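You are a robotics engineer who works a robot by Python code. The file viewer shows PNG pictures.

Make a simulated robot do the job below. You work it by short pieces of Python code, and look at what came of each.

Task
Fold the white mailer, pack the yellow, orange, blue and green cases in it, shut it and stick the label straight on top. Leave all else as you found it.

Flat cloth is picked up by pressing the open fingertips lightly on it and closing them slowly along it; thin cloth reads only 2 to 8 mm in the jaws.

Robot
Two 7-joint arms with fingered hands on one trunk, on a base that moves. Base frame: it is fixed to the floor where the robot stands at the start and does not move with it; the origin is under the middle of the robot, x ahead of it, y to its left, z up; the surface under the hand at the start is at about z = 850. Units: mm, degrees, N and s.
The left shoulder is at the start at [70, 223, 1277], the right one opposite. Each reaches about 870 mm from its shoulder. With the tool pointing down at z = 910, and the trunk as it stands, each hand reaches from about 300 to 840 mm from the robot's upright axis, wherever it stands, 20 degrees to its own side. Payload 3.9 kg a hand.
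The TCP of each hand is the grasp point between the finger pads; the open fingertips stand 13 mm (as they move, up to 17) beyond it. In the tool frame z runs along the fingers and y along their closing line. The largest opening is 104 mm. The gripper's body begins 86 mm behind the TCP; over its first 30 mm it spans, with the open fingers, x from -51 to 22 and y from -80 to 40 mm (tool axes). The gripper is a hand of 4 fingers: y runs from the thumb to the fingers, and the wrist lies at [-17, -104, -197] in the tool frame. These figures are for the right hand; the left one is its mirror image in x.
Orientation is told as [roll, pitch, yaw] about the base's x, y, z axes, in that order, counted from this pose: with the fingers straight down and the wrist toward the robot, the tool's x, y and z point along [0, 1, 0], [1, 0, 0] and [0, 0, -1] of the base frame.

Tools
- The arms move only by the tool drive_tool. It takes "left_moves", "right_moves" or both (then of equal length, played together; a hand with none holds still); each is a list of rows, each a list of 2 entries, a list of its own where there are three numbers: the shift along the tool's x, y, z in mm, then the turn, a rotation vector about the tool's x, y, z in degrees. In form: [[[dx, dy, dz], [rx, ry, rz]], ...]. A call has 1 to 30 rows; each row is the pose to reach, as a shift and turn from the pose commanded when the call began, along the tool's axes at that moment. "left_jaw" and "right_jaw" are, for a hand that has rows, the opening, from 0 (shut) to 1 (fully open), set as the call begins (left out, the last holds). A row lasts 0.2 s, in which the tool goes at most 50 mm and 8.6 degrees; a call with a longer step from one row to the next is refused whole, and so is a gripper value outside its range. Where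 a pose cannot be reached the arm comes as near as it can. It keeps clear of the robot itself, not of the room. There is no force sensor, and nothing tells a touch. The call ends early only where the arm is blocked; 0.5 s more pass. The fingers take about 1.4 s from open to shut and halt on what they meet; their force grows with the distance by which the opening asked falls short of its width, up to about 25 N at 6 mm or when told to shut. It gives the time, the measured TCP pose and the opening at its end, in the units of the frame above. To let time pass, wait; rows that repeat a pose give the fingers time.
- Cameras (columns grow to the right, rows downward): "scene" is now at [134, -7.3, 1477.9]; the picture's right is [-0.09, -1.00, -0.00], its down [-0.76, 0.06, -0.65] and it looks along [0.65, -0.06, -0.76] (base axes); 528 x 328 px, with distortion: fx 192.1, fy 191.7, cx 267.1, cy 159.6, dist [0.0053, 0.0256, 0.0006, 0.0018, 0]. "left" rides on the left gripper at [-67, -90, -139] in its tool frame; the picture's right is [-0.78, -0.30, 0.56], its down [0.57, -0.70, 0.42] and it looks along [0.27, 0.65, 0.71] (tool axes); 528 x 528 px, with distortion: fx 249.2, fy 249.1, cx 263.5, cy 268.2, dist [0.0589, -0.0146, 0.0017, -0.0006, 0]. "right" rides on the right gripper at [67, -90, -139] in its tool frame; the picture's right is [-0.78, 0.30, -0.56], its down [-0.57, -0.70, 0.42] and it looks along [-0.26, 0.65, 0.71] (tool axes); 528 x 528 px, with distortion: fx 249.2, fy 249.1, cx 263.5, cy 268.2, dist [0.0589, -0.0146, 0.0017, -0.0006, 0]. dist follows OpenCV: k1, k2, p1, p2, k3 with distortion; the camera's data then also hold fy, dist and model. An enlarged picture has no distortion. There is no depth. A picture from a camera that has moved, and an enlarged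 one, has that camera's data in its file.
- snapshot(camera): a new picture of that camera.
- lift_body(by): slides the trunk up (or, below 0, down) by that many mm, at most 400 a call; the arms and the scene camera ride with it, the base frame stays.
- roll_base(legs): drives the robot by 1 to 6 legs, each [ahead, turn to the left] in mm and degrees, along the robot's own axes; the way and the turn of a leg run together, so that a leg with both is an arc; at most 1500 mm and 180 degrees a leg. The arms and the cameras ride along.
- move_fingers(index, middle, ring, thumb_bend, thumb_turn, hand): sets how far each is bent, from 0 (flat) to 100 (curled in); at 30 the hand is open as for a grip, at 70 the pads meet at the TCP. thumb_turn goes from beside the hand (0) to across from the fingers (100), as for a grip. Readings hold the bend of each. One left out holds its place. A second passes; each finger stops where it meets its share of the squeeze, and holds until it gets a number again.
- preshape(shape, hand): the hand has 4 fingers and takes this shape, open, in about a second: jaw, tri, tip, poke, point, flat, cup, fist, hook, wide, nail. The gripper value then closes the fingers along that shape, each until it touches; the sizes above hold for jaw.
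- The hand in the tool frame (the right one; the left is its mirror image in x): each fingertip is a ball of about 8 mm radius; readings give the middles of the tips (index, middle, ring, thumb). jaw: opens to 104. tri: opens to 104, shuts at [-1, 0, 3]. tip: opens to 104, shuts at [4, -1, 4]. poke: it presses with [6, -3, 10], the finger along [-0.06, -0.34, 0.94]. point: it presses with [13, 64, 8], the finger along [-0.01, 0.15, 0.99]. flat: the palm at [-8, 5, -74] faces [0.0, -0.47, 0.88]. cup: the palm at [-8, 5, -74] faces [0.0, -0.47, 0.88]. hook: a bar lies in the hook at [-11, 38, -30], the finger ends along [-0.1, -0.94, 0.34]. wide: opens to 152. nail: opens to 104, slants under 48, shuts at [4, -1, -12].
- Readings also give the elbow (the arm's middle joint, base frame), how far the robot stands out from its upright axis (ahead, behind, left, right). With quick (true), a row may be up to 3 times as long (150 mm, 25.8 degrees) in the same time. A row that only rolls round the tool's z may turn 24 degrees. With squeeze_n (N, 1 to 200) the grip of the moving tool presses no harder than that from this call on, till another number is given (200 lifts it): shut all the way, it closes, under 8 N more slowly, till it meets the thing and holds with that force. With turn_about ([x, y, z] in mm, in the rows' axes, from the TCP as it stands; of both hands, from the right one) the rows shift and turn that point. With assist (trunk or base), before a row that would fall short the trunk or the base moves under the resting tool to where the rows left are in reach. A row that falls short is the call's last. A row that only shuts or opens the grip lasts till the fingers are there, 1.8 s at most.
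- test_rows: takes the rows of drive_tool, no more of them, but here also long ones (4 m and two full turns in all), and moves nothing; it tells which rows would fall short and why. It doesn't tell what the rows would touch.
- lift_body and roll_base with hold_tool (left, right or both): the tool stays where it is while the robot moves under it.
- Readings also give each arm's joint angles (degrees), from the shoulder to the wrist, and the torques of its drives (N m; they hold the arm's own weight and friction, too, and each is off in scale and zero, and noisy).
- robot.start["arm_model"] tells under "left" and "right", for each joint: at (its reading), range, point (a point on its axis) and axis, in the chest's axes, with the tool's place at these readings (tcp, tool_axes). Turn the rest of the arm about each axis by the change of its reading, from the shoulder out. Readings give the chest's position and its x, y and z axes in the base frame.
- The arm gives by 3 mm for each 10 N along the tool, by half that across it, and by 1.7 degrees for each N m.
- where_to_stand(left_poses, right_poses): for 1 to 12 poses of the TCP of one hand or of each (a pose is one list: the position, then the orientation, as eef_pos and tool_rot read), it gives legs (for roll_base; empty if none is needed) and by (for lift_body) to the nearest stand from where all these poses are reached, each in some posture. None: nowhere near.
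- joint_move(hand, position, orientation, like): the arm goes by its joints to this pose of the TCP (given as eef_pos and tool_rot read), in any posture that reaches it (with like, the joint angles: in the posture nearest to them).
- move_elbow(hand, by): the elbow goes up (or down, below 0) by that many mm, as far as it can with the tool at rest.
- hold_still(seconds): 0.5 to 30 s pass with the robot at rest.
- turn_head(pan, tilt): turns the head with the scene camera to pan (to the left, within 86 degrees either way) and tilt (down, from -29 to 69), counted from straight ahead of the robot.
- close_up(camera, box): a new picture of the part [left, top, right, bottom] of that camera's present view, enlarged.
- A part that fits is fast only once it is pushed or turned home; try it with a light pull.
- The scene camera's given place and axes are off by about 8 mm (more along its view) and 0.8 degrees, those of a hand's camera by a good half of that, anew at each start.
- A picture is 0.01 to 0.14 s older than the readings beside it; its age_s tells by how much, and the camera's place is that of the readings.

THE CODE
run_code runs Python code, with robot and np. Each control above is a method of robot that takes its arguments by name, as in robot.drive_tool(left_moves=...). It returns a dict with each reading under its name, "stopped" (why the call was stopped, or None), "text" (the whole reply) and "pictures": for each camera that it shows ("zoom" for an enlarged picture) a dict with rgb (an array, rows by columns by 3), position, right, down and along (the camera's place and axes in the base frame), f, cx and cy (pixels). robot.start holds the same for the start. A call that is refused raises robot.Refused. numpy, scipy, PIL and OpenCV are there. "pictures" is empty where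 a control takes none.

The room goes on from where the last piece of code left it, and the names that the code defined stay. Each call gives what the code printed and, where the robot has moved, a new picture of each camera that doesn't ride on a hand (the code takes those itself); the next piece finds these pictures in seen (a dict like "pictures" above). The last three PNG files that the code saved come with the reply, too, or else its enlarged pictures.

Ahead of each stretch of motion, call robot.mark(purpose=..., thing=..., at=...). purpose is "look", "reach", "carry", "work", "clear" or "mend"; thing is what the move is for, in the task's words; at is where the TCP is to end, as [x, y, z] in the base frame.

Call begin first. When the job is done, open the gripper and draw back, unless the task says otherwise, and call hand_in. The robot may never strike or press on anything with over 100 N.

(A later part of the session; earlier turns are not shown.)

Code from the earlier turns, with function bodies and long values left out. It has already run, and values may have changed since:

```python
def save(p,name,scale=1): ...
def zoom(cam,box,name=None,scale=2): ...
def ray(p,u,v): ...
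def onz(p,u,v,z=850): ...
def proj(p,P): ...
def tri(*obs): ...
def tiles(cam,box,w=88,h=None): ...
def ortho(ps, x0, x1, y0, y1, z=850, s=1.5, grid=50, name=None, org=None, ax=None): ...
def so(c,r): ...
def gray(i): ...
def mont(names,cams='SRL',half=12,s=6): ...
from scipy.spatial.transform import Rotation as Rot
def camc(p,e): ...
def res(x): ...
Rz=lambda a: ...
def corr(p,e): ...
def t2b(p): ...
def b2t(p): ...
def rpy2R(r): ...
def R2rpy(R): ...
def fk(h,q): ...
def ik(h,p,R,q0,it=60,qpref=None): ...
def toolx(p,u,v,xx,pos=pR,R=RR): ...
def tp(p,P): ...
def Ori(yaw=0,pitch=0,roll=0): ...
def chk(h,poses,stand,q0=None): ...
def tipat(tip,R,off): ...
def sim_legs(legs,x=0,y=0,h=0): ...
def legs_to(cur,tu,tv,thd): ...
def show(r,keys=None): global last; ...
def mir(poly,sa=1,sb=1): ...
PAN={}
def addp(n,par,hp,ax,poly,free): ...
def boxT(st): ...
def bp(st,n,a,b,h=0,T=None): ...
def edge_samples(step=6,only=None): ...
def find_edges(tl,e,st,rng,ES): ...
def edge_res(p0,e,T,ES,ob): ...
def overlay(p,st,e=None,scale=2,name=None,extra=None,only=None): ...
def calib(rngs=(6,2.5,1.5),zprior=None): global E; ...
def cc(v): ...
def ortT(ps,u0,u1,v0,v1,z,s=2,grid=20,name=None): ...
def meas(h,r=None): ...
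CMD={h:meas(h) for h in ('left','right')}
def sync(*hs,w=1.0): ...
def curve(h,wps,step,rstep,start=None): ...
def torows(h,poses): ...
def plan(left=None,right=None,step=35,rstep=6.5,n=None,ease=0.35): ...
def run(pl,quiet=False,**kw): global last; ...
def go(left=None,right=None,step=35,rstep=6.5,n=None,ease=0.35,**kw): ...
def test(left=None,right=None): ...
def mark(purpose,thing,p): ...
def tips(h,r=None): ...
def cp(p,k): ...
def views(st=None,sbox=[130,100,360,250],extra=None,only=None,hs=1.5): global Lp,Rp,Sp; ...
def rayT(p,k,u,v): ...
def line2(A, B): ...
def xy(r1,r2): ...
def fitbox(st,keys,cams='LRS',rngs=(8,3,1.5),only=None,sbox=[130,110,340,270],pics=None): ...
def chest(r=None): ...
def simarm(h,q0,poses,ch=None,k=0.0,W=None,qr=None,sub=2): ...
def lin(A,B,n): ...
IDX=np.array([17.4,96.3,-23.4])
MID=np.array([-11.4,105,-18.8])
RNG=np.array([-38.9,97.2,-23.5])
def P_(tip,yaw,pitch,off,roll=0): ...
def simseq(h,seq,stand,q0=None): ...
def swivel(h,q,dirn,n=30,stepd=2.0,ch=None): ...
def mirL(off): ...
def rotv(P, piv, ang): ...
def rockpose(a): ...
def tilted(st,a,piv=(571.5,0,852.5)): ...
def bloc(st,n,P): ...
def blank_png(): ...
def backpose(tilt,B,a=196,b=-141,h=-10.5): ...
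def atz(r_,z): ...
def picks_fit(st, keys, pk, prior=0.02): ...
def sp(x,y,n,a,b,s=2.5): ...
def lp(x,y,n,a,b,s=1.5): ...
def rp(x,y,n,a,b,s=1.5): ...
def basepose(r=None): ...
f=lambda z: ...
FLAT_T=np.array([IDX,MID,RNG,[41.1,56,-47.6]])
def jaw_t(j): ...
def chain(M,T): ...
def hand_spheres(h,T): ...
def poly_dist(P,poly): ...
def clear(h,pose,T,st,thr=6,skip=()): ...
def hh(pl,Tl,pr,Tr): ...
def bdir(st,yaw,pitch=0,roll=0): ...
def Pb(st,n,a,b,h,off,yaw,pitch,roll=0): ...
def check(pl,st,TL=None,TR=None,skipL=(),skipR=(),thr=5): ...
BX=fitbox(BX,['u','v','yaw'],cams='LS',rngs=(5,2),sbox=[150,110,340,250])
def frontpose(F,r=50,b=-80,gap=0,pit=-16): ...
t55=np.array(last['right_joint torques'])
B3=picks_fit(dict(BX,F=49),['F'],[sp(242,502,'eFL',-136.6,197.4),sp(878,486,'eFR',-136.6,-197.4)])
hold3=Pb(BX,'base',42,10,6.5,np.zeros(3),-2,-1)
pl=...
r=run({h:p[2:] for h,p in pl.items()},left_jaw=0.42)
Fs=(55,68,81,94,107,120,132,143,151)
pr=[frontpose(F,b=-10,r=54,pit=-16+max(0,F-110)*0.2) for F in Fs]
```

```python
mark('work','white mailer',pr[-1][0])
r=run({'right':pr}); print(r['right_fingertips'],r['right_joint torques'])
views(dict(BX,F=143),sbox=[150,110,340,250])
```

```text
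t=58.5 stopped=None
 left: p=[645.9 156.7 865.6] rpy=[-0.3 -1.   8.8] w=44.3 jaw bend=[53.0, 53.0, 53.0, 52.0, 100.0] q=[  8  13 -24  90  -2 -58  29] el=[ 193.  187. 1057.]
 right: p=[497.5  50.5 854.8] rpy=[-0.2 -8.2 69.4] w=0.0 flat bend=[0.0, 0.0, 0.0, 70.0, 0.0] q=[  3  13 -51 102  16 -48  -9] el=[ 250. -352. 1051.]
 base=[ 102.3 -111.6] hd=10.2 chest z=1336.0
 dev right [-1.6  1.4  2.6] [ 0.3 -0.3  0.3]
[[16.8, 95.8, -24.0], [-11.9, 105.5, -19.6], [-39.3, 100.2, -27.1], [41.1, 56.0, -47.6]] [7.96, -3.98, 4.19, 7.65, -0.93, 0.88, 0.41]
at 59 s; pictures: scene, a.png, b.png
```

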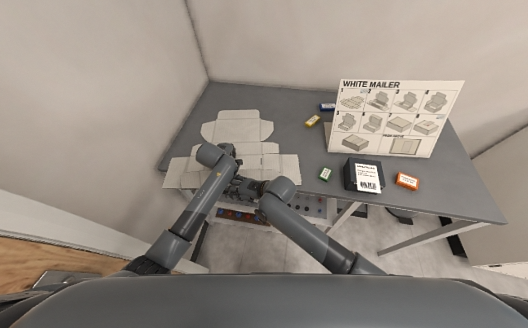

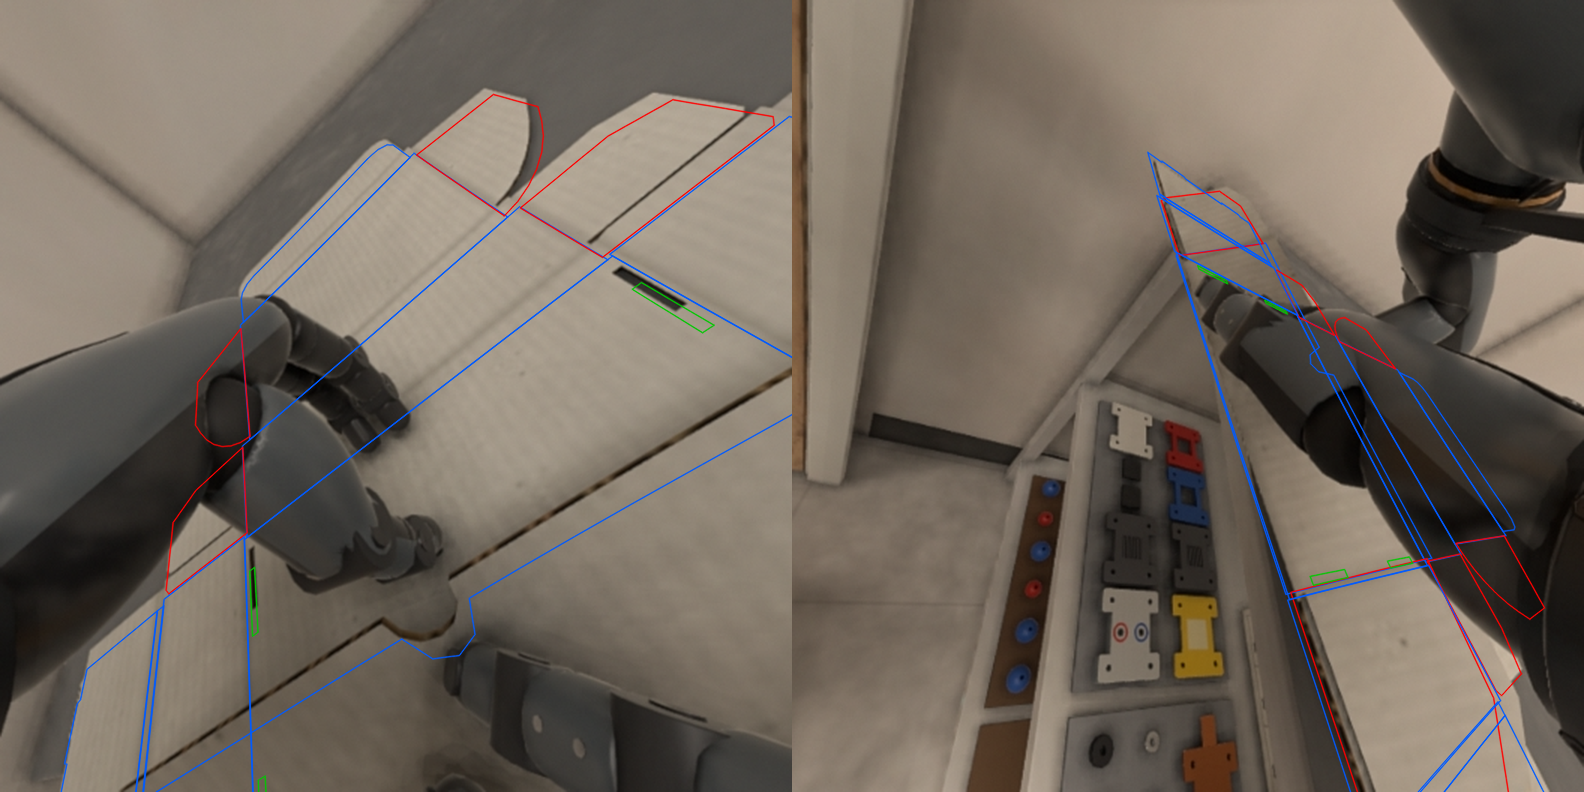

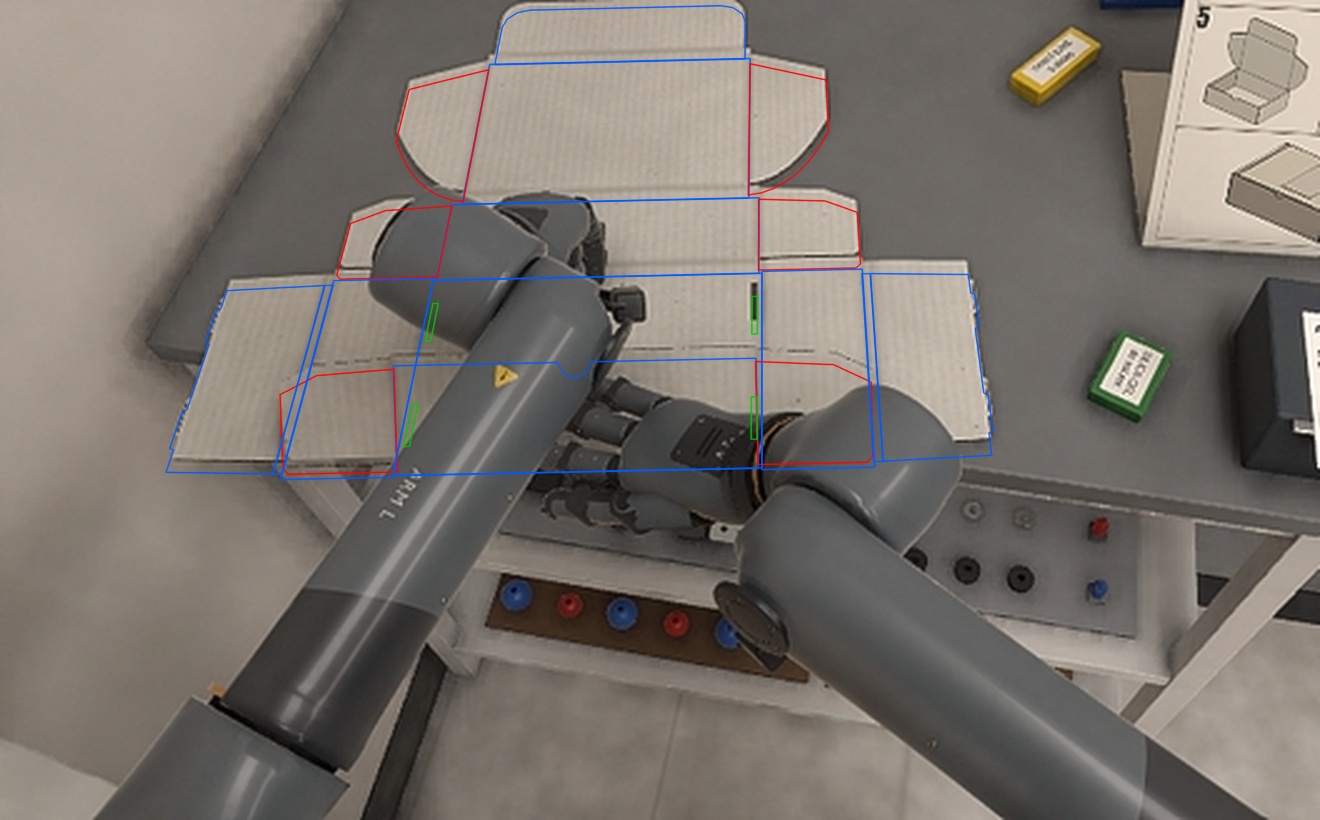

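```python
B3=picks_fit(dict(BX,F=138),['u','v','yaw','F'],[sp(968,261,'iR',74.7,-277.1),sp(229,280,'iL',74.7,277.1),sp(173,457,'iL',-74.7,277.1),sp(826,70,'dR',282.2,-177.9),sp(757,348,'F',-154.2,-121),sp(836,352,'eFR',-148.8,-172.5),rp(1226,187,'eFL',-136.6,197.4),lp(450,578,'F',-154.2,-11.5),lp(384,619,'F',-154.2,11.5)])
BX.update(u=B3['u'],v=B3['v'],yaw=B3['yaw']); print(bloc(B3,'F',tips('right')).round(1),bloc(B3,'base',tips('left')).round(1))
mark('clear','white mailer',frontpose(62,b=-10)[0])
r=run({'right':[frontpose(F,b=-10,r=54,pit=-16+max(0,F-110)*0.2) for F in (128,110,92,76,62)]}); print(r['right_fingertips'])
views(dict(BX,F=80),sbox=[150,110,340,250])
```

```text
{'u': 615.2, 'v': 140.3, 'yaw': 11.3, 'F': 134.3} [0.5 1.6 1.3 0.4 1.3 0.6 1.7 0.7 0.7]
[[ -95.6   21.2  -39.6]
 [-114.1   14.8  -16.6]
 [-132.6   -4.7   -7.2]
 [ -78.2   -1.9  -82.3]] [[61.6 -0.3  7.5]
 [63.  20.3  6.8]
 [63.9 40.1 11.8]
 [ 3.2 11.4  7.5]]
t=60.1 stopped=None
 left: p=[646.  156.6 865.7] rpy=[-0.3 -0.9  8.8] w=45.1 jaw bend=[53.0, 53.0, 53.0, 52.0, 100.0] q=[  8  12 -24  91  -2 -58  29] el=[ 193.  187. 1057.]
 right: p=[437.4  41.  848.6] rpy=[ -0.2 -16.2  69.1] w=0.0 flat bend=[0.0, 0.0, 0.0, 70.0, 0.0] q=[-10  17 -54 109  11 -36 -11] el=[ 184. -383. 1053.]
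 base=[ 102.3 -111.6] hd=10.2 chest z=1336.0
 dev right [0.8 0.9 0.4] [ 0.1 -0.3 -0.2]
[[16.8, 95.8, -24.0], [-11.9, 105.5, -19.6], [-39.3, 98.0, -24.0], [41.1, 56.0, -47.6]]
at 60 s; pictures: scene, a.png, b.png
```

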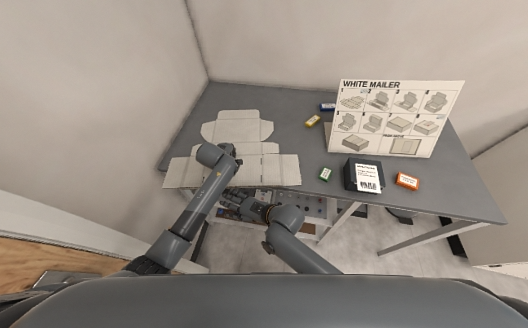

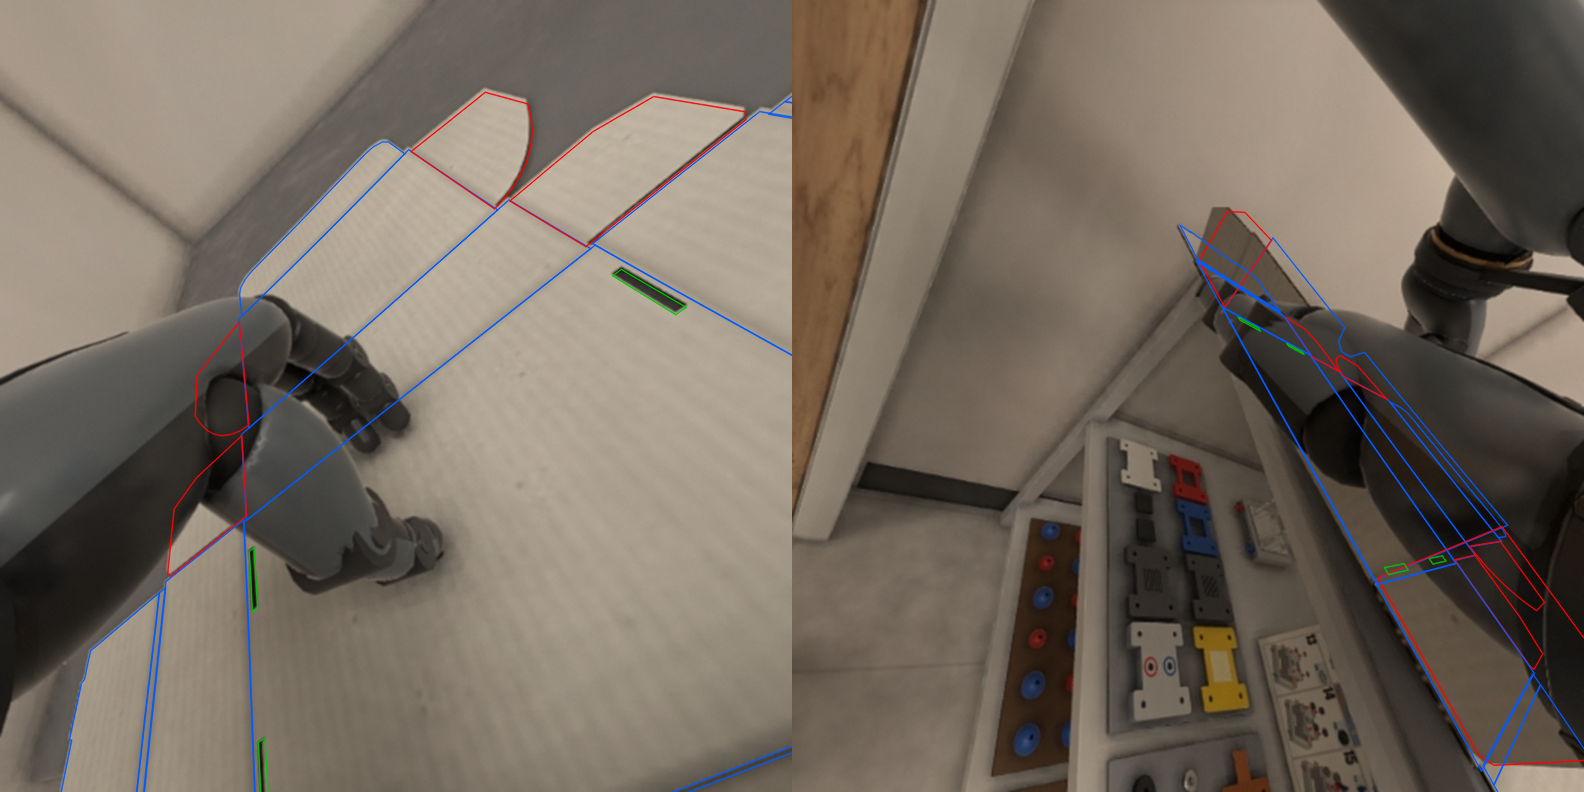

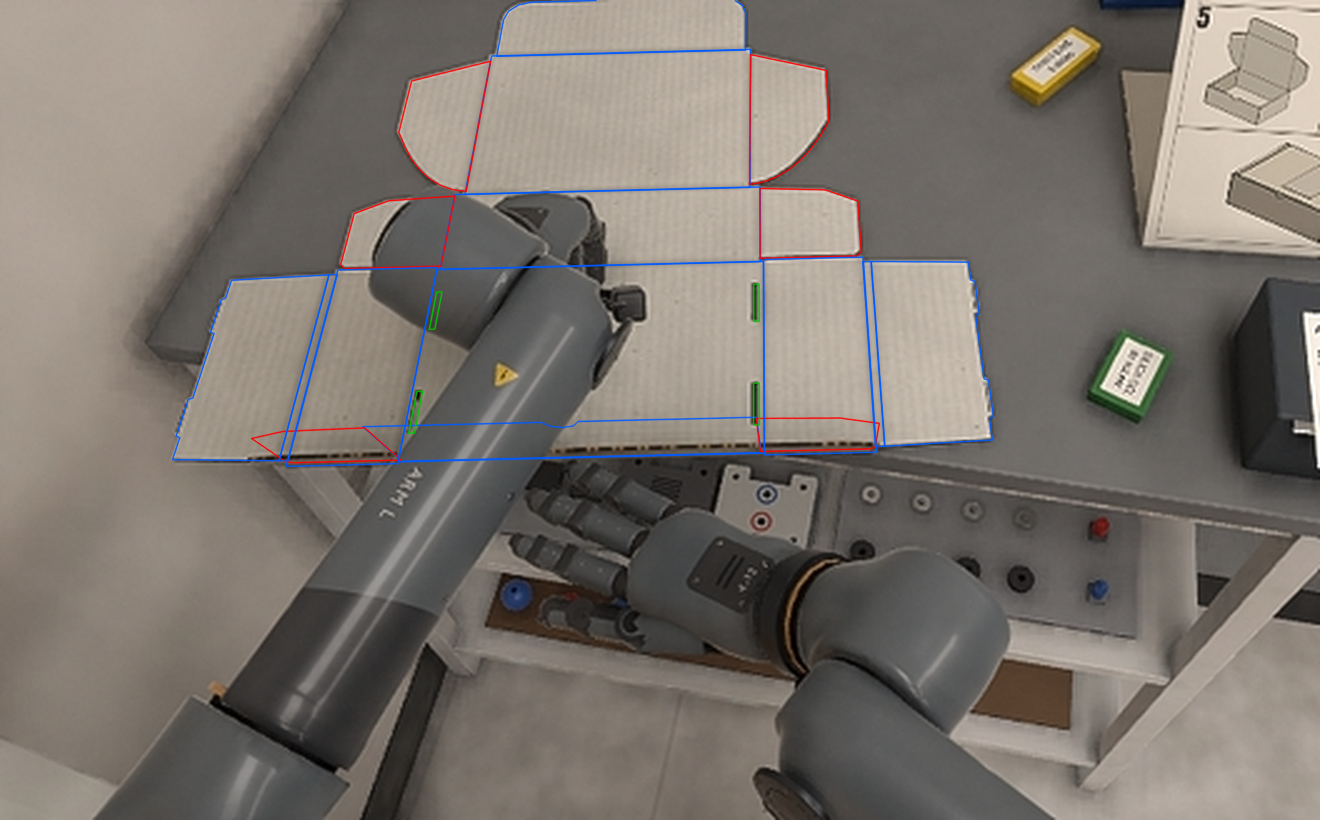

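```python
B3=picks_fit(dict(BX,F=66),['F'],[sp(248,459,'eFL',-136.6,197.4),sp(878,443,'eFR',-136.6,-197.4)])
BX['F']=B3['F']
FAX=np.array([0,.883,.469])
def OriF(st,yaw,pitch,rho): return bdir(st,yaw,pitch)@Rot.from_rotvec(FAX*np.radians(rho)).as_matrix()
def touch(h,st,n,a,b,off,R,T,pans,gap=0,back=-60):
    """put hand point off over (a,b) on the outer face of panel n and bring it in along the normal till it touches one of pans"""
    TT=boxT(st); N_,C,Rr_=hand_spheres(h,T); hcur=back
    for it in range(25):
        p=tipat(bp(st,n,a,b,hcur,TT),R,off); Cw=p+C@R.T; best=(1e9,None)
        for m in pans:
            Rm,t=TT[m]; d=poly_dist((Cw-t)@np.linalg.inv(Rm).T,PAN[m]['poly'])*st['scale']-Rr_; k=d.argmin()
            if d[k]<best[0]: best=(d[k],m+':'+N_[k])
        if abs(best[0]-gap)<0.2: break
        hcur+=(best[0]-gap)*0.9*np.sign(-back)
    return (p,R),best[1]
def backst(B,tilt=0,k=0.36):
    st=tilted(BX,tilt) if tilt else dict(BX); fl=min(1,B/40)
    st.update(B=B,lid=k*50*fl,dR=8*fl); return st
def backpose2(B,tilt=0,gap=0):
    st=backst(B,tilt); A=B+tilt+st['lid']
    R=OriF(st,np.interp(A,[15,90,135],[76,88,90]),np.interp(A,[15,90,135],[-20,-14,-8]),np.interp(A,[15,60,135],[0,5,48]))
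    return touch('right',st,'lid',np.interp(A,[15,90,135],[214,205,196]),-98,IDX,R,FLAT_T,('lid','dR','B','eBR'),gap)
holdB=Pb(BX,'base',-15,10,7.0,np.zeros(3),0,-1.5)
seq=[]
for B,t in ((0,16),(10,8),(20,0),(45,0),(70,0),(90,0),(105,0),(114,0)):
    ps,w=backpose2(B,t); st=backst(B,t); seq.append((f'{B},{t}',ps))
    print(B,t,w,clear('right',ps,FLAT_T,st,4),clear('left',holdB,jaw_t(.87),st,8,('base',)) if not t else '',hh(holdB,jaw_t(.87),ps,FLAT_T))
for stand in [(215,-92,10,59),(235,-88,10,59),(215,-92,10,10)]:
    print(stand); simseq('right',[('via',Pb(BX,'base',60,-230,110,MID,75,-15))]+seq,stand); simseq('left',[('hold',holdB),('rock',(holdB[0],Rot.from_euler('y',-17,degrees=True).as_matrix()@holdB[1]))],stand)
```

```text
{'F': 66.6} [0.3 1.2]
0 16 dR:th3 {'dR': 'th3:0', 'sheet': 'wrist:-3'}  idx2-th3:178
10 8 dR:th2 {'dR': 'th2:0', 'sheet': 'wrist:-1'}  idx2-th3:182
20 0 dR:th2 {'dR': 'th2:0', 'sheet': 'wrist:4'} {'F': 'th3:4', 'table': 'mid3:-2'} idx2-th3:185
45 0 dR:th2 {'dR': 'th2:0', 'sheet': 'wrist:4'} {'F': 'th3:4', 'table': 'mid3:-2'} idx2-idx3:175
70 0 dR:th2 {'dR': 'th2:0'} {'F': 'th3:4', 'table': 'mid3:-2'} idx1-idx3:140
90 0 dR:th3 {'dR': 'th3:0'} {'F': 'th3:4', 'table': 'mid3:-2'} idx1-mid3:110
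105 0 lid:idx3 {'lid': 'idx3:0', 'dR': 'idx3:3'} {'F': 'th3:4', 'table': 'mid3:-2'} idx1-mid3:89
114 0 lid:mid3 {'lid': 'mid3:0', 'dR': 'mid3:4'} {'F': 'th3:4', 'B': 'mid1:4', 'lid': 'wrist:4', 'tuck': 'wrist:-4', 'table': 'mid3:-2'} idx1-mid3:82
(215, -92, 10, 59)
  via      q=[ 18  66 -42 110 104 -40 -60] el=[ 455. -530. 1215.] e=0
  0,16     q=[ 50  12 -36  30 104 -55 -90] el=[ 571. -261. 1173.] e=14
  10,8     q=[ 170  147  147    2  164 -115 -172] el=[ 360. -546. 1248.] e=870
  20,0     q=[ -66  -23 -147    2 -164 -115  172] el=[  74. -165. 1229.] e=1132
  45,0     q=[ -66  -23 -147    2 -164 -115  172] el=[  74. -165. 1229.] e=1124
  70,0     q=[ -66  -23 -147    2 -164 -115  172] el=[  74. -165. 1229.] e=1077
  90,0     q=[ -66  -23 -147    2 -164 -115  172] el=[  74. -165. 1229.] e=1000
  105,0    q=[ -66  -23 -147    2 -164 -115  172] el=[  74. -165. 1229.] e=938
  114,0    q=[ -66  -23 -147    2 -164 -115  172] el=[  74. -165. 1229.] e=903
  hold     q=[-22  15 -29 116 -17 -56  34] el=[ 144.  181. 1066.] e=0
  rock     q=[-33  11 -26 112 -35 -28  43] el=[  98.  144. 1082.] e=0
(235, -88, 10, 59)
  via      q=[ 15  68 -43 114 104 -38 -60] el=[ 465. -535. 1224.] e=0
  0,16     q=[ 47  16 -41  38 107 -52 -87] el=[ 586. -279. 1163.] e=0
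  10,8     q=[ 39  11 -24  46  84 -59 -82] el=[ 555. -274. 1131.] e=31
  20,0     q=[ -66  -23 -147    2 -164 -115  172] el=[  94. -161. 1229.] e=1341
  45,0     q=[ -66  -23 -147    2 -164 -115  172] el=[  94. -161. 1229.] e=1106
  70,0     q=[ -66  -23 -147    2 -164 -115  172] el=[  94. -161. 1229.] e=1058
  90,0     q=[ -66  -23 -147    2 -164 -115  172] el=[  94. -161. 1229.] e=982
  105,0    q=[ -66  -23 -147    2 -164 -115  172] el=[  94. -161. 1229.] e=920
  114,0    q=[ -66  -23 -147    2 -164 -115  172] el=[  94. -161. 1229.] e=885
  hold     q=[-26  16 -30 118 -19 -55  34] el=[ 144.  182. 1073.] e=0
  rock     q=[-37  10 -27 113 -37 -26  44] el=[ 100.  141. 1093.] e=0
(215, -92, 10, 10)
  via      q=[ 15  68 -35 116 103 -44 -54] el=[ 446. -540. 1177.] e=0
  0,16     q=[ 48  20 -40  46 103 -53 -78] el=[ 573. -299. 1123.] e=0
  10,8     q=[ 53  13 -35  31 101 -58 -86] el=[ 581. -261. 1138.] e=0
  20,0     q=[  65    4  -20    3   95  -63 -101] el=[ 594. -201. 1190.] e=117
  45,0     q=[  86    1  -15    2   93  -72 -105] el=[ 599. -155. 1291.] e=200
  70,0     q=[ -66  -23 -147    2 -164 -115  172] el=[  74. -165. 1180.] e=1154
  90,0     q=[ -66  -23 -147    2 -164 -115  172] el=[  74. -165. 1180.] e=986
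  105,0    q=[ -66  -23 -147    2 -164 -115  172] el=[  74. -165. 1180.] e=922
  114,0    q=[ -66  -23 -147    2 -164 -115  172] el=[  74. -165. 1180.] e=887
  hold     q=[-21  16 -29 124 -15 -65  32] el=[ 146.  187. 1017.] e=0
  rock     q=[-33  15 -28 122 -31 -36  41] el=[  92.  163. 1038.] e=0
at 60 s; pictures: none, as the robot has not moved
```

```python
def backpose2(B,tilt=0,gap=0,bb=None):
    st=backst(B,tilt,0.33); A=B+tilt+st['lid']
    R=OriF(st,np.interp(A,[15,60,90,125],[74,78,86,88]),np.interp(A,[15,90,125],[-20,-15,-8]),np.interp(A,[15,70,120],[0,0,55]))
    return touch('right',st,'lid',np.interp(A,[15,90,135],[199,196,192]),np.interp(A,[15,112,128],[-139,-143,-105]) if bb is None else bb,IDX,R,FLAT_T,('lid','dR','B','eBR'),gap)
seq=[]
for B,t in ((0,16),(10,8),(20,0),(35,0),(50,0),(70,0),(80,0),(90,0),(98,0),(105,0),(113,0)):
    ps,w=backpose2(B,t); st=backst(B,t,.33); seq.append((f'{B},{t}',ps))
    print(B,t,w,clear('right',ps,FLAT_T,st,6),bloc(st,'lid',ps[0]+FLAT_T@ps[1].T)[[0,3]].round().tolist(),hh(holdB,jaw_t(.87),ps,FLAT_T))
for stand in [(225,-85,16,10),(215,-88,13,10)]:
    print(stand); simseq('right',[('via',Pb(BX,'base',60,-230,110,MID,65,-15))]+seq,stand); simseq('left',[('hold',holdB),('rock',(holdB[0],Rot.from_euler('y',-17,degrees=True).as_matrix()@holdB[1]))],stand)
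```

```text
0 16 dR:idx2 {'dR': 'idx2:0', 'sheet': 'wrist:-15'} [[199.0, -139.0, -17.0], [168.0, -176.0, 1.0]] idx2-idx3:191
10 8 dR:idx2 {'dR': 'idx2:0', 'sheet': 'wrist:-21'} [[199.0, -139.0, -16.0], [170.0, -177.0, 5.0]] idx2-idx3:193
20 0 dR:idx2 {'dR': 'idx2:0', 'sheet': 'wrist:-25'} [[198.0, -140.0, -15.0], [173.0, -177.0, 10.0]] idx2-idx3:192
35 0 dR:idx2 {'dR': 'idx2:0', 'sheet': 'wrist:-0'} [[198.0, -140.0, -12.0], [184.0, -179.0, 20.0]] idx2-idx3:183
50 0 dR:idx2 {'dR': 'idx2:0'} [[197.0, -141.0, -9.0], [195.0, -181.0, 24.0]] idx1-idx3:171
70 0 dR:th3 {'dR': 'th3:0', 'sheet': 'wrist:9'} [[196.0, -142.0, -22.0], [214.0, -183.0, 4.0]] idx1-idx3:163
80 0 dR:th3 {'dR': 'th3:0'} [[195.0, -142.0, -18.0], [222.0, -183.0, 1.0]] idx1-idx3:153
90 0 dR:th3 {'dR': 'th3:0'} [[195.0, -143.0, -9.0], [228.0, -182.0, -0.0]] idx1-mid3:142
98 0 dR:idx3 {'dR': 'idx3:0'} [[194.0, -137.0, -6.0], [230.0, -175.0, -6.0]] idx1-mid3:128
105 0 dR:idx3 {'B': 'mid3:4', 'lid': 'idx3:2', 'eBR': 'mid3:6', 'dR': 'idx3:0'} [[193.0, -120.0, -9.0], [229.0, -157.0, -16.0]] idx1-mid3:109
113 0 lid:mid3 {'B': 'mid3:4', 'lid': 'mid3:0', 'eBR': 'rng3:4', 'dR': 'mid3:1'} [[192.0, -105.0, -13.0], [228.0, -141.0, -26.0]] idx1-mid3:91
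(225, -85, 16, 10)
  via      q=[ -5  82 -26 130  94 -25 -39] el=[ 444. -550. 1230.] e=0
  0,16     q=[ 31  40 -37  76 102 -48 -67] el=[ 562. -383. 1106.] e=0
  10,8     q=[ 31  38 -35  73 100 -50 -68] el=[ 562. -373. 1101.] e=0
  20,0     q=[ 31  36 -34  71  98 -52 -70] el=[ 560. -366. 1095.] e=0
  35,0     q=[ 28  40 -33  82  95 -54 -62] el=[ 553. -390. 1101.] e=0
  50,0     q=[ 26  44 -31  91  94 -57 -58] el=[ 545. -409. 1106.] e=0
  70,0     q=[ 29  44 -30  87 101 -70 -48] el=[ 557. -403. 1114.] e=0
  80,0     q=[ 27  45 -30  91 103 -74 -38] el=[ 551. -411. 1113.] e=0
  90,0     q=[ 24  47 -29  96 106 -76 -27] el=[ 537. -426. 1111.] e=0
  98,0     q=[ 22  47 -29  98 107 -78 -19] el=[ 529. -431. 1108.] e=0
  105,0    q=[ 21  46 -30 100 107 -78 -12] el=[ 527. -427. 1103.] e=0
  113,0    q=[ 21  45 -31 103 104 -76 -10] el=[ 524. -425. 1098.] e=0
  hold     q=[-18  15 -35 122 -16 -65  31] el=[ 147.  182. 1010.] e=0
  rock     q=[-29  15 -34 120 -31 -38  40] el=[  92.  163. 1030.] e=0
(215, -88, 13, 10)
  via      q=[  2  74 -29 127  90 -31 -37] el=[ 425. -550. 1196.] e=0
  0,16     q=[ 36  34 -38  69 101 -51 -69] el=[ 553. -368. 1106.] e=0
  10,8     q=[ 36  32 -36  66  99 -53 -71] el=[ 554. -357. 1102.] e=0
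  20,0     q=[ 36  30 -34  63  97 -55 -73] el=[ 552. -349. 1098.] e=0
  35,0     q=[ 33  35 -33  76  94 -57 -64] el=[ 544. -376. 1100.] e=0
  50,0     q=[ 31  38 -32  85  92 -60 -60] el=[ 536. -396. 1102.] e=0
  70,0     q=[ 34  38 -31  81  99 -72 -49] el=[ 548. -389. 1111.] e=0
  80,0     q=[ 32  39 -31  85 101 -77 -39] el=[ 541. -398. 1108.] e=0
  90,0     q=[ 28  41 -30  90 103 -80 -28] el=[ 527. -413. 1104.] e=0
  98,0     q=[ 26  41 -30  93 104 -81 -19] el=[ 518. -418. 1099.] e=0
  105,0    q=[ 25  40 -31  95 104 -81 -12] el=[ 515. -415. 1094.] e=0
  113,0    q=[ 25  39 -32  97 102 -80 -10] el=[ 511. -412. 1089.] e=0
  hold     q=[-19  15 -32 123 -16 -65  31] el=[ 147.  186. 1012.] e=0
  rock     q=[-30  15 -31 120 -31 -37  40] el=[  92.  165. 1031.] e=0
at 60 s; pictures: none, as the robot has not moved
```

```python
def backpose2(B,tilt=0,gap=0,bb=-95):
    st=backst(B,tilt,0.36); A=B+tilt+st['lid']; st['dR']=14*min(1,B/30)*np.interp(A,[100,130],[1,.3])
    R=OriF(st,np.interp(A,[15,45,90,125],[72,72,84,88]),np.interp(A,[15,90,125],[-10,-12,-6]),np.interp(A,[15,80,125],[0,0,52]))
    return touch('right',st,'lid',np.interp(A,[15,45,90,135],[216,212,200,194]),bb,IDX,R,FLAT_T,('lid','dR','B','eBR'),gap)+(st,)
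seq=[]
for B,t in ((0,16),(10,8),(20,0),(35,0),(50,0),(70,0),(80,0),(90,0),(98,0),(105,0),(113,0)):
    ps,w,st=backpose2(B,t); seq.append((f'{B},{t}',ps))
    print(B,t,w,clear('right',ps,FLAT_T,st,8),bloc(st,'lid',ps[0]+FLAT_T@ps[1].T)[[0,3]].round().tolist(),hh(holdB,jaw_t(.87),ps,FLAT_T))
st=backst(0,16); out=(seq[0][1][0]+Rz(BX['yaw'])@[-22,-85,-8],seq[0][1][1]); print('outside',clear('right',out,FLAT_T,st,10))
for stand in [(225,-85,16,10),(230,-80,20,10)]:
    print(stand); simseq('right',[('via',Pb(BX,'base',60,-230,110,MID,65,-15))]+seq,stand); simseq('left',[('hold',holdB)],stand)
```

```text
0 16 dR:th2 {'dR': 'th2:0'} [[216.0, -95.0, -51.0], [186.0, -129.0, -26.0]] idx2-th3:176
10 8 dR:th2 {'dR': 'th2:0', 'table': 'mid3:5'} [[215.0, -95.0, -53.0], [188.0, -129.0, -24.0]] idx2-th3:180
20 0 dR:th2 {'dR': 'th2:0', 'table': 'mid3:-2'} [[214.0, -95.0, -54.0], [191.0, -129.0, -23.0]] idx2-th3:182
35 0 dR:th2 {'dR': 'th2:0'} [[210.0, -95.0, -58.0], [201.0, -130.0, -21.0]] idx2-th3:182
50 0 dR:th1 {'dR': 'th1:0'} [[206.0, -95.0, -52.0], [208.0, -133.0, -16.0]] idx2-idx3:172
70 0 dR:th2 {'dR': 'th2:0'} [[201.0, -95.0, -35.0], [218.0, -135.0, -7.0]] idx1-idx3:138
80 0 dR:th2 {'dR': 'th2:0'} [[199.0, -95.0, -26.0], [226.0, -134.0, -5.0]] idx1-idx3:122
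90 0 dR:th3 {'lid': 'idx3:8', 'dR': 'th3:0'} [[198.0, -95.0, -17.0], [232.0, -133.0, -6.0]] idx1-idx3:107
98 0 lid:idx3 {'lid': 'idx3:0', 'dR': 'th3:1'} [[197.0, -95.0, -10.0], [233.0, -131.0, -8.0]] idx1-mid3:94
105 0 lid:idx3 {'B': 'mid3:8', 'lid': 'idx3:0', 'dR': 'idx3:3'} [[196.0, -95.0, -10.0], [233.0, -130.0, -17.0]] idx1-mid3:86
113 0 lid:mid3 {'B': 'rng3:5', 'lid': 'mid3:0', 'eBR': 'rng3:6', 'dR': 'mid3:4'} [[195.0, -95.0, -13.0], [231.0, -130.0, -26.0]] idx1-mid3:82
outside {'table': 'mid3:5', 'sheet': 'wrist:-22'}
(225, -85, 16, 10)
  via      q=[ -5  82 -26 130  94 -25 -39] el=[ 444. -550. 1230.] e=0
  0,16     q=[ 40  35 -47  71  88 -45 -51] el=[ 589. -341. 1117.] e=0
  10,8     q=[ 40  32 -45  67  88 -47 -54] el=[ 588. -329. 1112.] e=0
  20,0     q=[ 39  30 -43  64  87 -47 -56] el=[ 586. -320. 1107.] e=0
  35,0     q=[ 38  34 -41  73  86 -51 -51] el=[ 585. -340. 1112.] e=0
  50,0     q=[ 37  38 -38  82  86 -56 -50] el=[ 581. -360. 1116.] e=0
  70,0     q=[ 33  41 -35  91  91 -63 -43] el=[ 570. -385. 1116.] e=0
  80,0     q=[ 31  43 -34  96  94 -68 -33] el=[ 562. -396. 1115.] e=0
  90,0     q=[ 28  44 -34 100  97 -71 -23] el=[ 552. -407. 1112.] e=0
  98,0     q=[ 25  45 -33 102  99 -73 -16] el=[ 542. -415. 1107.] e=0
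  105,0    q=[ 24  45 -33 103 101 -75 -10] el=[ 537. -418. 1104.] e=0
  113,0    q=[ 22  45 -33 105 101 -75  -8] el=[ 529. -423. 1101.] e=0
  hold     q=[-18  15 -35 122 -16 -65  31] el=[ 147.  182. 1010.] e=0
(230, -80, 20, 10)
  via      q=[-13  92 -22 132 108 -16 -48] el=[ 474. -537. 1283.] e=0
  0,16     q=[ 37  44 -50  79  92 -41 -48] el=[ 605. -355. 1130.] e=0
  10,8     q=[ 36  41 -47  75  92 -42 -51] el=[ 603. -345. 1122.] e=0
  20,0     q=[ 36  39 -45  72  91 -43 -53] el=[ 601. -338. 1114.] e=0
  35,0     q=[ 35  43 -42  80  89 -47 -49] el=[ 600. -356. 1123.] e=0
  50,0     q=[ 33  46 -39  88  90 -52 -48] el=[ 596. -375. 1130.] e=0
  70,0     q=[ 29  50 -36  97  96 -58 -43] el=[ 585. -399. 1134.] e=0
  80,0     q=[ 27  52 -35 101  99 -63 -33] el=[ 577. -409. 1135.] e=0
  90,0     q=[ 24  53 -34 105 102 -66 -24] el=[ 568. -420. 1133.] e=0
  98,0     q=[ 22  54 -33 107 104 -68 -17] el=[ 559. -427. 1131.] e=0
  105,0    q=[ 20  54 -33 108 106 -70 -11] el=[ 554. -430. 1128.] e=0
  113,0    q=[ 18  54 -33 109 106 -69  -9] el=[ 546. -435. 1124.] e=0
  hold     q=[-15  14 -38 120 -17 -66  30] el=[ 147.  179. 1006.] e=0
at 60 s; pictures: none, as the robot has not moved
```

```python
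sync('right',w=0.6)
CMD['left']=(CMD['left'][0]+[-0.3,-1.2,0],CMD['left'][1])
st=backst(0,19)
Ro=OriF(st,57,-10,0); outP=(tipat(bp(st,'lid',218,-200,-58),Ro,IDX),Ro)
ins=backpose2(0,19,gap=5)[0]
for f in (0,.25,.5,.75,1):
    P=lin(outP,ins,4)[int(f*4)-1] if f else outP; print(f,clear('right',P,FLAT_T,st,12))
print('flat',clear('right',outP,FLAT_T,BX,12),outP[0].round())
cur=basepose(); leg=[126,5.6]; new=sim_legs([leg],*cur); dRm=Rz(new[2]-cur[2]); c0=b2t([cur[0],cur[1],0]); c1=b2t([new[0],new[1],0])
pre=(c0+dRm.T@(outP[0]-c1)+[0,0,50],dRm.T@outP[1]); print(c1.round(),pre[0].round())
hover=(holdB[0]+[0,0,17],holdB[1])
via1=Pb(BX,'base',-135,-120,95,RNG,56,-14); via2=Pb(BX,'base',-40,-190,115,RNG,54,-12)
pl=plan(left=[(CMD['left'][0]+[-3,0,17],CMD['left'][1]),hover],right=[via1,via2,pre],step=40)
pl['left']=plan(left=[(CMD['left'][0]+[-3,0,17],CMD['left'][1]),hover],n=7,ease=0)['left']; pl['left']+=[pl['left'][-1]]*(len(pl['right'])-7)
check(pl,BX,TL=jaw_t(.87),skipL=('base',),thr=8)
```

```text
0 {'sheet': 'wrist:2'}
0.25 {'sheet': 'wrist:10'}
0.5 {'sheet': 'wrist:15'}
0.75 {'sheet': 'wrist:20'}
1 {'dR': 'th2:5'}
flat {'sheet': 'wrist:2'} [ 858. -105.  845.]
[225. -83.   0.] [ 730. -195.  895.]
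0 L {'B': 'mid3:6', 'table': 'mid3:8'} R {'F': 'rng3:3'} cam-rng2:85
1 L {} R {'F': 'rng3:5'} cam-rng3:80
left q [ -1.  13. -26. 102.  -8. -61.  32.] el [ 143.  179. 1051.] max v 185 err 0
right q [ 23.  47. -37.  89.  77. -41. -35.] el [ 376. -477. 1156.] max v -407 err 0
at 60 s; pictures: none, as the robot has not moved
```

```python
Ro=OriF(st,49,-8,0); outP=(tipat(bp(st,'lid',222,-203,-50),Ro,IDX),Ro)
for t in (0,6,12,19): print(t,clear('right',outP,FLAT_T,backst(0,t),12))
for P in lin(outP,ins,5): print(clear('right',P,FLAT_T,st,10))
pre=(c0+dRm.T@(outP[0]-c1)+[0,0,50],dRm.T@outP[1])
prr=plan(right=[via1,via2,pre],step=40)['right']; pll=plan(left=[(CMD['left'][0]+[-3,0,17],CMD['left'][1]),hover],n=7,ease=0)['left']
pl={'left':pll+[pll[-1]]*(len(prr)-7),'right':prr}
mark('reach','white mailer',outP[0])
r=run(pl,left_jaw=0.87)
r=robot.roll_base(legs=[leg],hold_tool='left'); show(r)
r=robot.lift_body(by=-50,hold_tool='left'); show(r); print(r['stands out'])
sync(); print((CMD['right'][0]-outP[0]).round(1),(CMD['left'][0]-hover[0]).round(1))
views(BX,sbox=[160,110,400,270])
```

```text
0 {}
6 {}
12 {}
19 {}
{}
{}
{}
{'dR': 'th2:10'}
{'dR': 'th2:5'}
t=63.3 stopped=None
 left: p=[596.5 147.8 877.8] rpy=[-0.1 -1.5 11.3] w=89.5 jaw bend=[35.0, 36.0, 35.0, 36.0, 98.0] q=[ -2  12 -25 102  -8 -61  31] el=[ 146.  176. 1049.]
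 right: p=[ 720.5 -191.6  905.8] rpy=[ 0.  -7.9 54.6] w=0.0 flat bend=[0.0, 0.0, 0.0, 70.0, 0.0] q=[ 17  44 -32  96  59 -44 -18] el=[ 352. -475. 1137.]
 base=[ 102.2 -111.7] hd=10.2 chest z=1335.8
 dev left [-1.8  0.6 -0.9] [-0.1 -0.   0. ]
 dev right [ 1.7  2.5 -1.7] [-0.1  0.1 -0.1]
t=66.8 stopped=None
 left: p=[597.4 149.3 878.4] rpy=[ 0.1 -1.5 11.2] w=89.5 jaw bend=[35.0, 36.0, 35.0, 36.0, 98.0] q=[-19  14 -35 117 -18 -60  32] el=[ 140.  185. 1060.]
 right: p=[ 846.6 -102.7  906.2] rpy=[ 0.2 -7.8 60.4] w=0.0 flat bend=[0.0, 0.0, 0.0, 70.0, 0.0] q=[ 17  44 -32  96  59 -44 -18] el=[ 509. -421. 1135.]
 base=[222.8 -80.5] hd=15.8 chest z=1336.1
t=68.3 stopped=None
 left: p=[597.2 148.  878.5] rpy=[ 0.  -1.5 11.2] w=89.5 jaw bend=[35.0, 36.0, 35.0, 36.0, 98.0] q=[-18  14 -35 125 -16 -69  30] el=[ 149.  187. 1010.]
 right: p=[ 847.1 -103.3  857.1] rpy=[ 0.1 -7.8 60.4] w=0.0 flat bend=[0.0, 0.0, 0.0, 70.0, 0.0] q=[ 17  44 -32  96  59 -44 -18] el=[ 508. -420. 1088.]
 base=[222.7 -80.5] hd=15.8 chest z=1285.9
[698.0, 235.0, 344.0, 487.0]
[ 0.4  1.9 -0.4] [-1.1  0.7 -0.2]
at 68 s; pictures: scene, a.png, b.png
```

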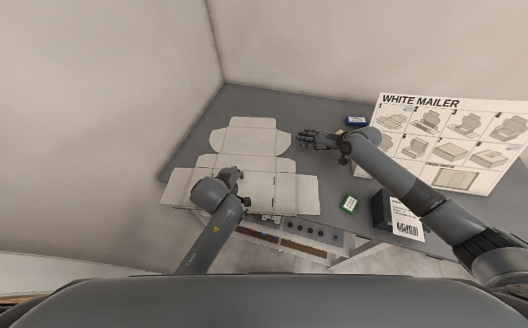

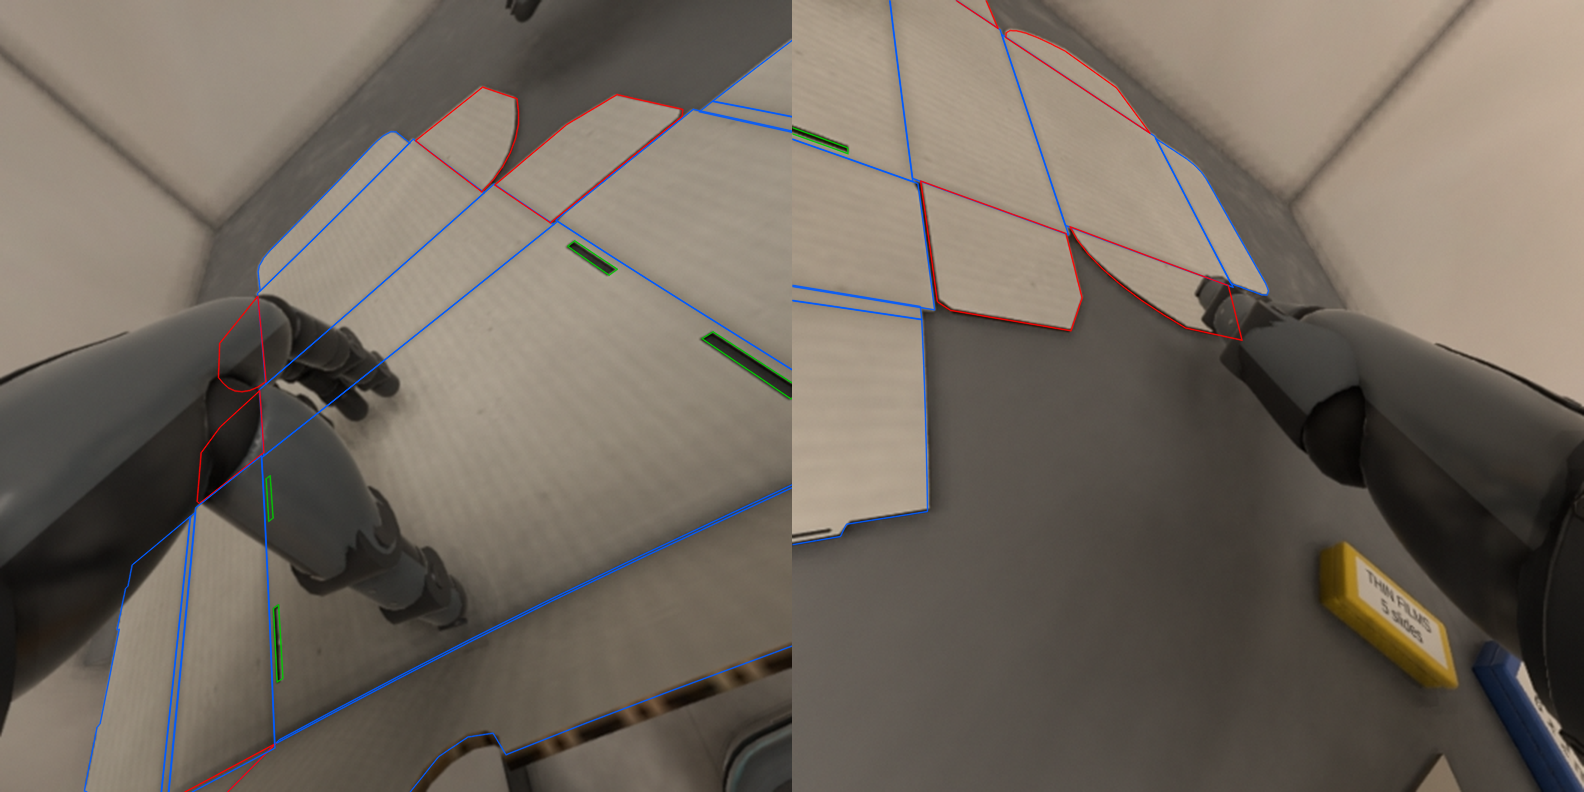

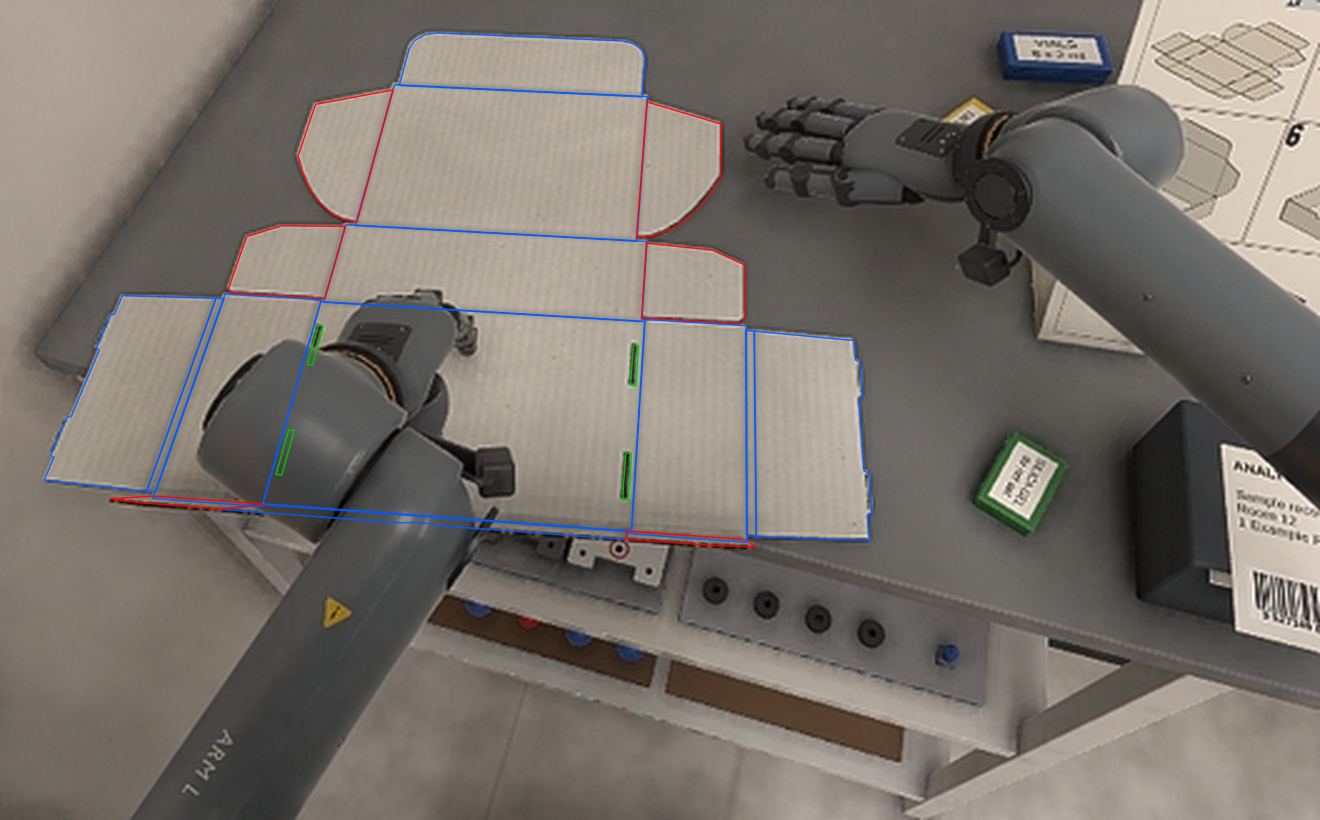

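```python
THL=np.array(last['left_fingertips'][3]); h0=(holdB[0]+[0,0,3.5],holdB[1]); th0=h0[0]+h0[1]@THL; print(th0)
def rockpose(a,k=1.1):
    p,Rm=rotv(th0,[571.5,0,852.3],a); R=Rot.from_euler('y',-a*k,degrees=True).as_matrix()@h0[1]; return (p-R@THL,R)
pll=[(h0[0]+[0,0,z],h0[1]) for z in (7,2,0)]+[rockpose(19*(3*f*f-2*f**3)) for f in np.arange(1,7)/6]
mark('work','white mailer',pll[-1][0])
r=run({'left':pll})
B1=backst(0,19); B1=fitbox(B1,['u','v','z','yaw','pitch','roll','B'],cams='LRS',sbox=[160,90,350,250],rngs=(10,5,2))
print(B1['u']-backst(0,19)['u'],B1['z']-backst(0,19)['z'])
for P in lin(CMD['right'],ins,5): print(clear('right',P,FLAT_T,B1,10))
views(B1,sbox=[160,80,400,240])
```

```text
[545.85248338 136.13856665 860.07778322]
t=70.5 stopped=None
 left: p=[590.  146.8 876.6] rpy=[ -4.2 -21.6  12.2] w=93.1 jaw bend=[35.0, 36.0, 35.0, 20.0, 98.0] q=[-33  14 -34 122 -35 -33  41] el=[  78.  156. 1037.]
 right: p=[ 847.2 -103.   856.7] rpy=[ 0.1 -7.8 60.4] w=0.0 flat bend=[0.0, 0.0, 0.0, 70.0, 0.0] q=[ 17  44 -32  96  59 -44 -18] el=[ 510. -423. 1088.]
 base=[222.7 -80.5] hd=15.8 chest z=1285.9
 dev left [-1.9 -0.5  1.8] [0.  0.4 0.1]
{'u': 613.6, 'v': 140.7, 'z': 864.4, 'yaw': 11.7, 'pitch': -13.4, 'roll': -2.6, 'B': -2.0} [83, 71, 294] 0.23
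1.4980196094227267 -4.3383368450857915
{}
{'dR': 'idx2:9'}
{'dR': 'th3:-1'}
{'dR': 'th3:-6'}
{'dR': 'th2:-10'}
at 71 s; pictures: scene, a.png, b.png
```

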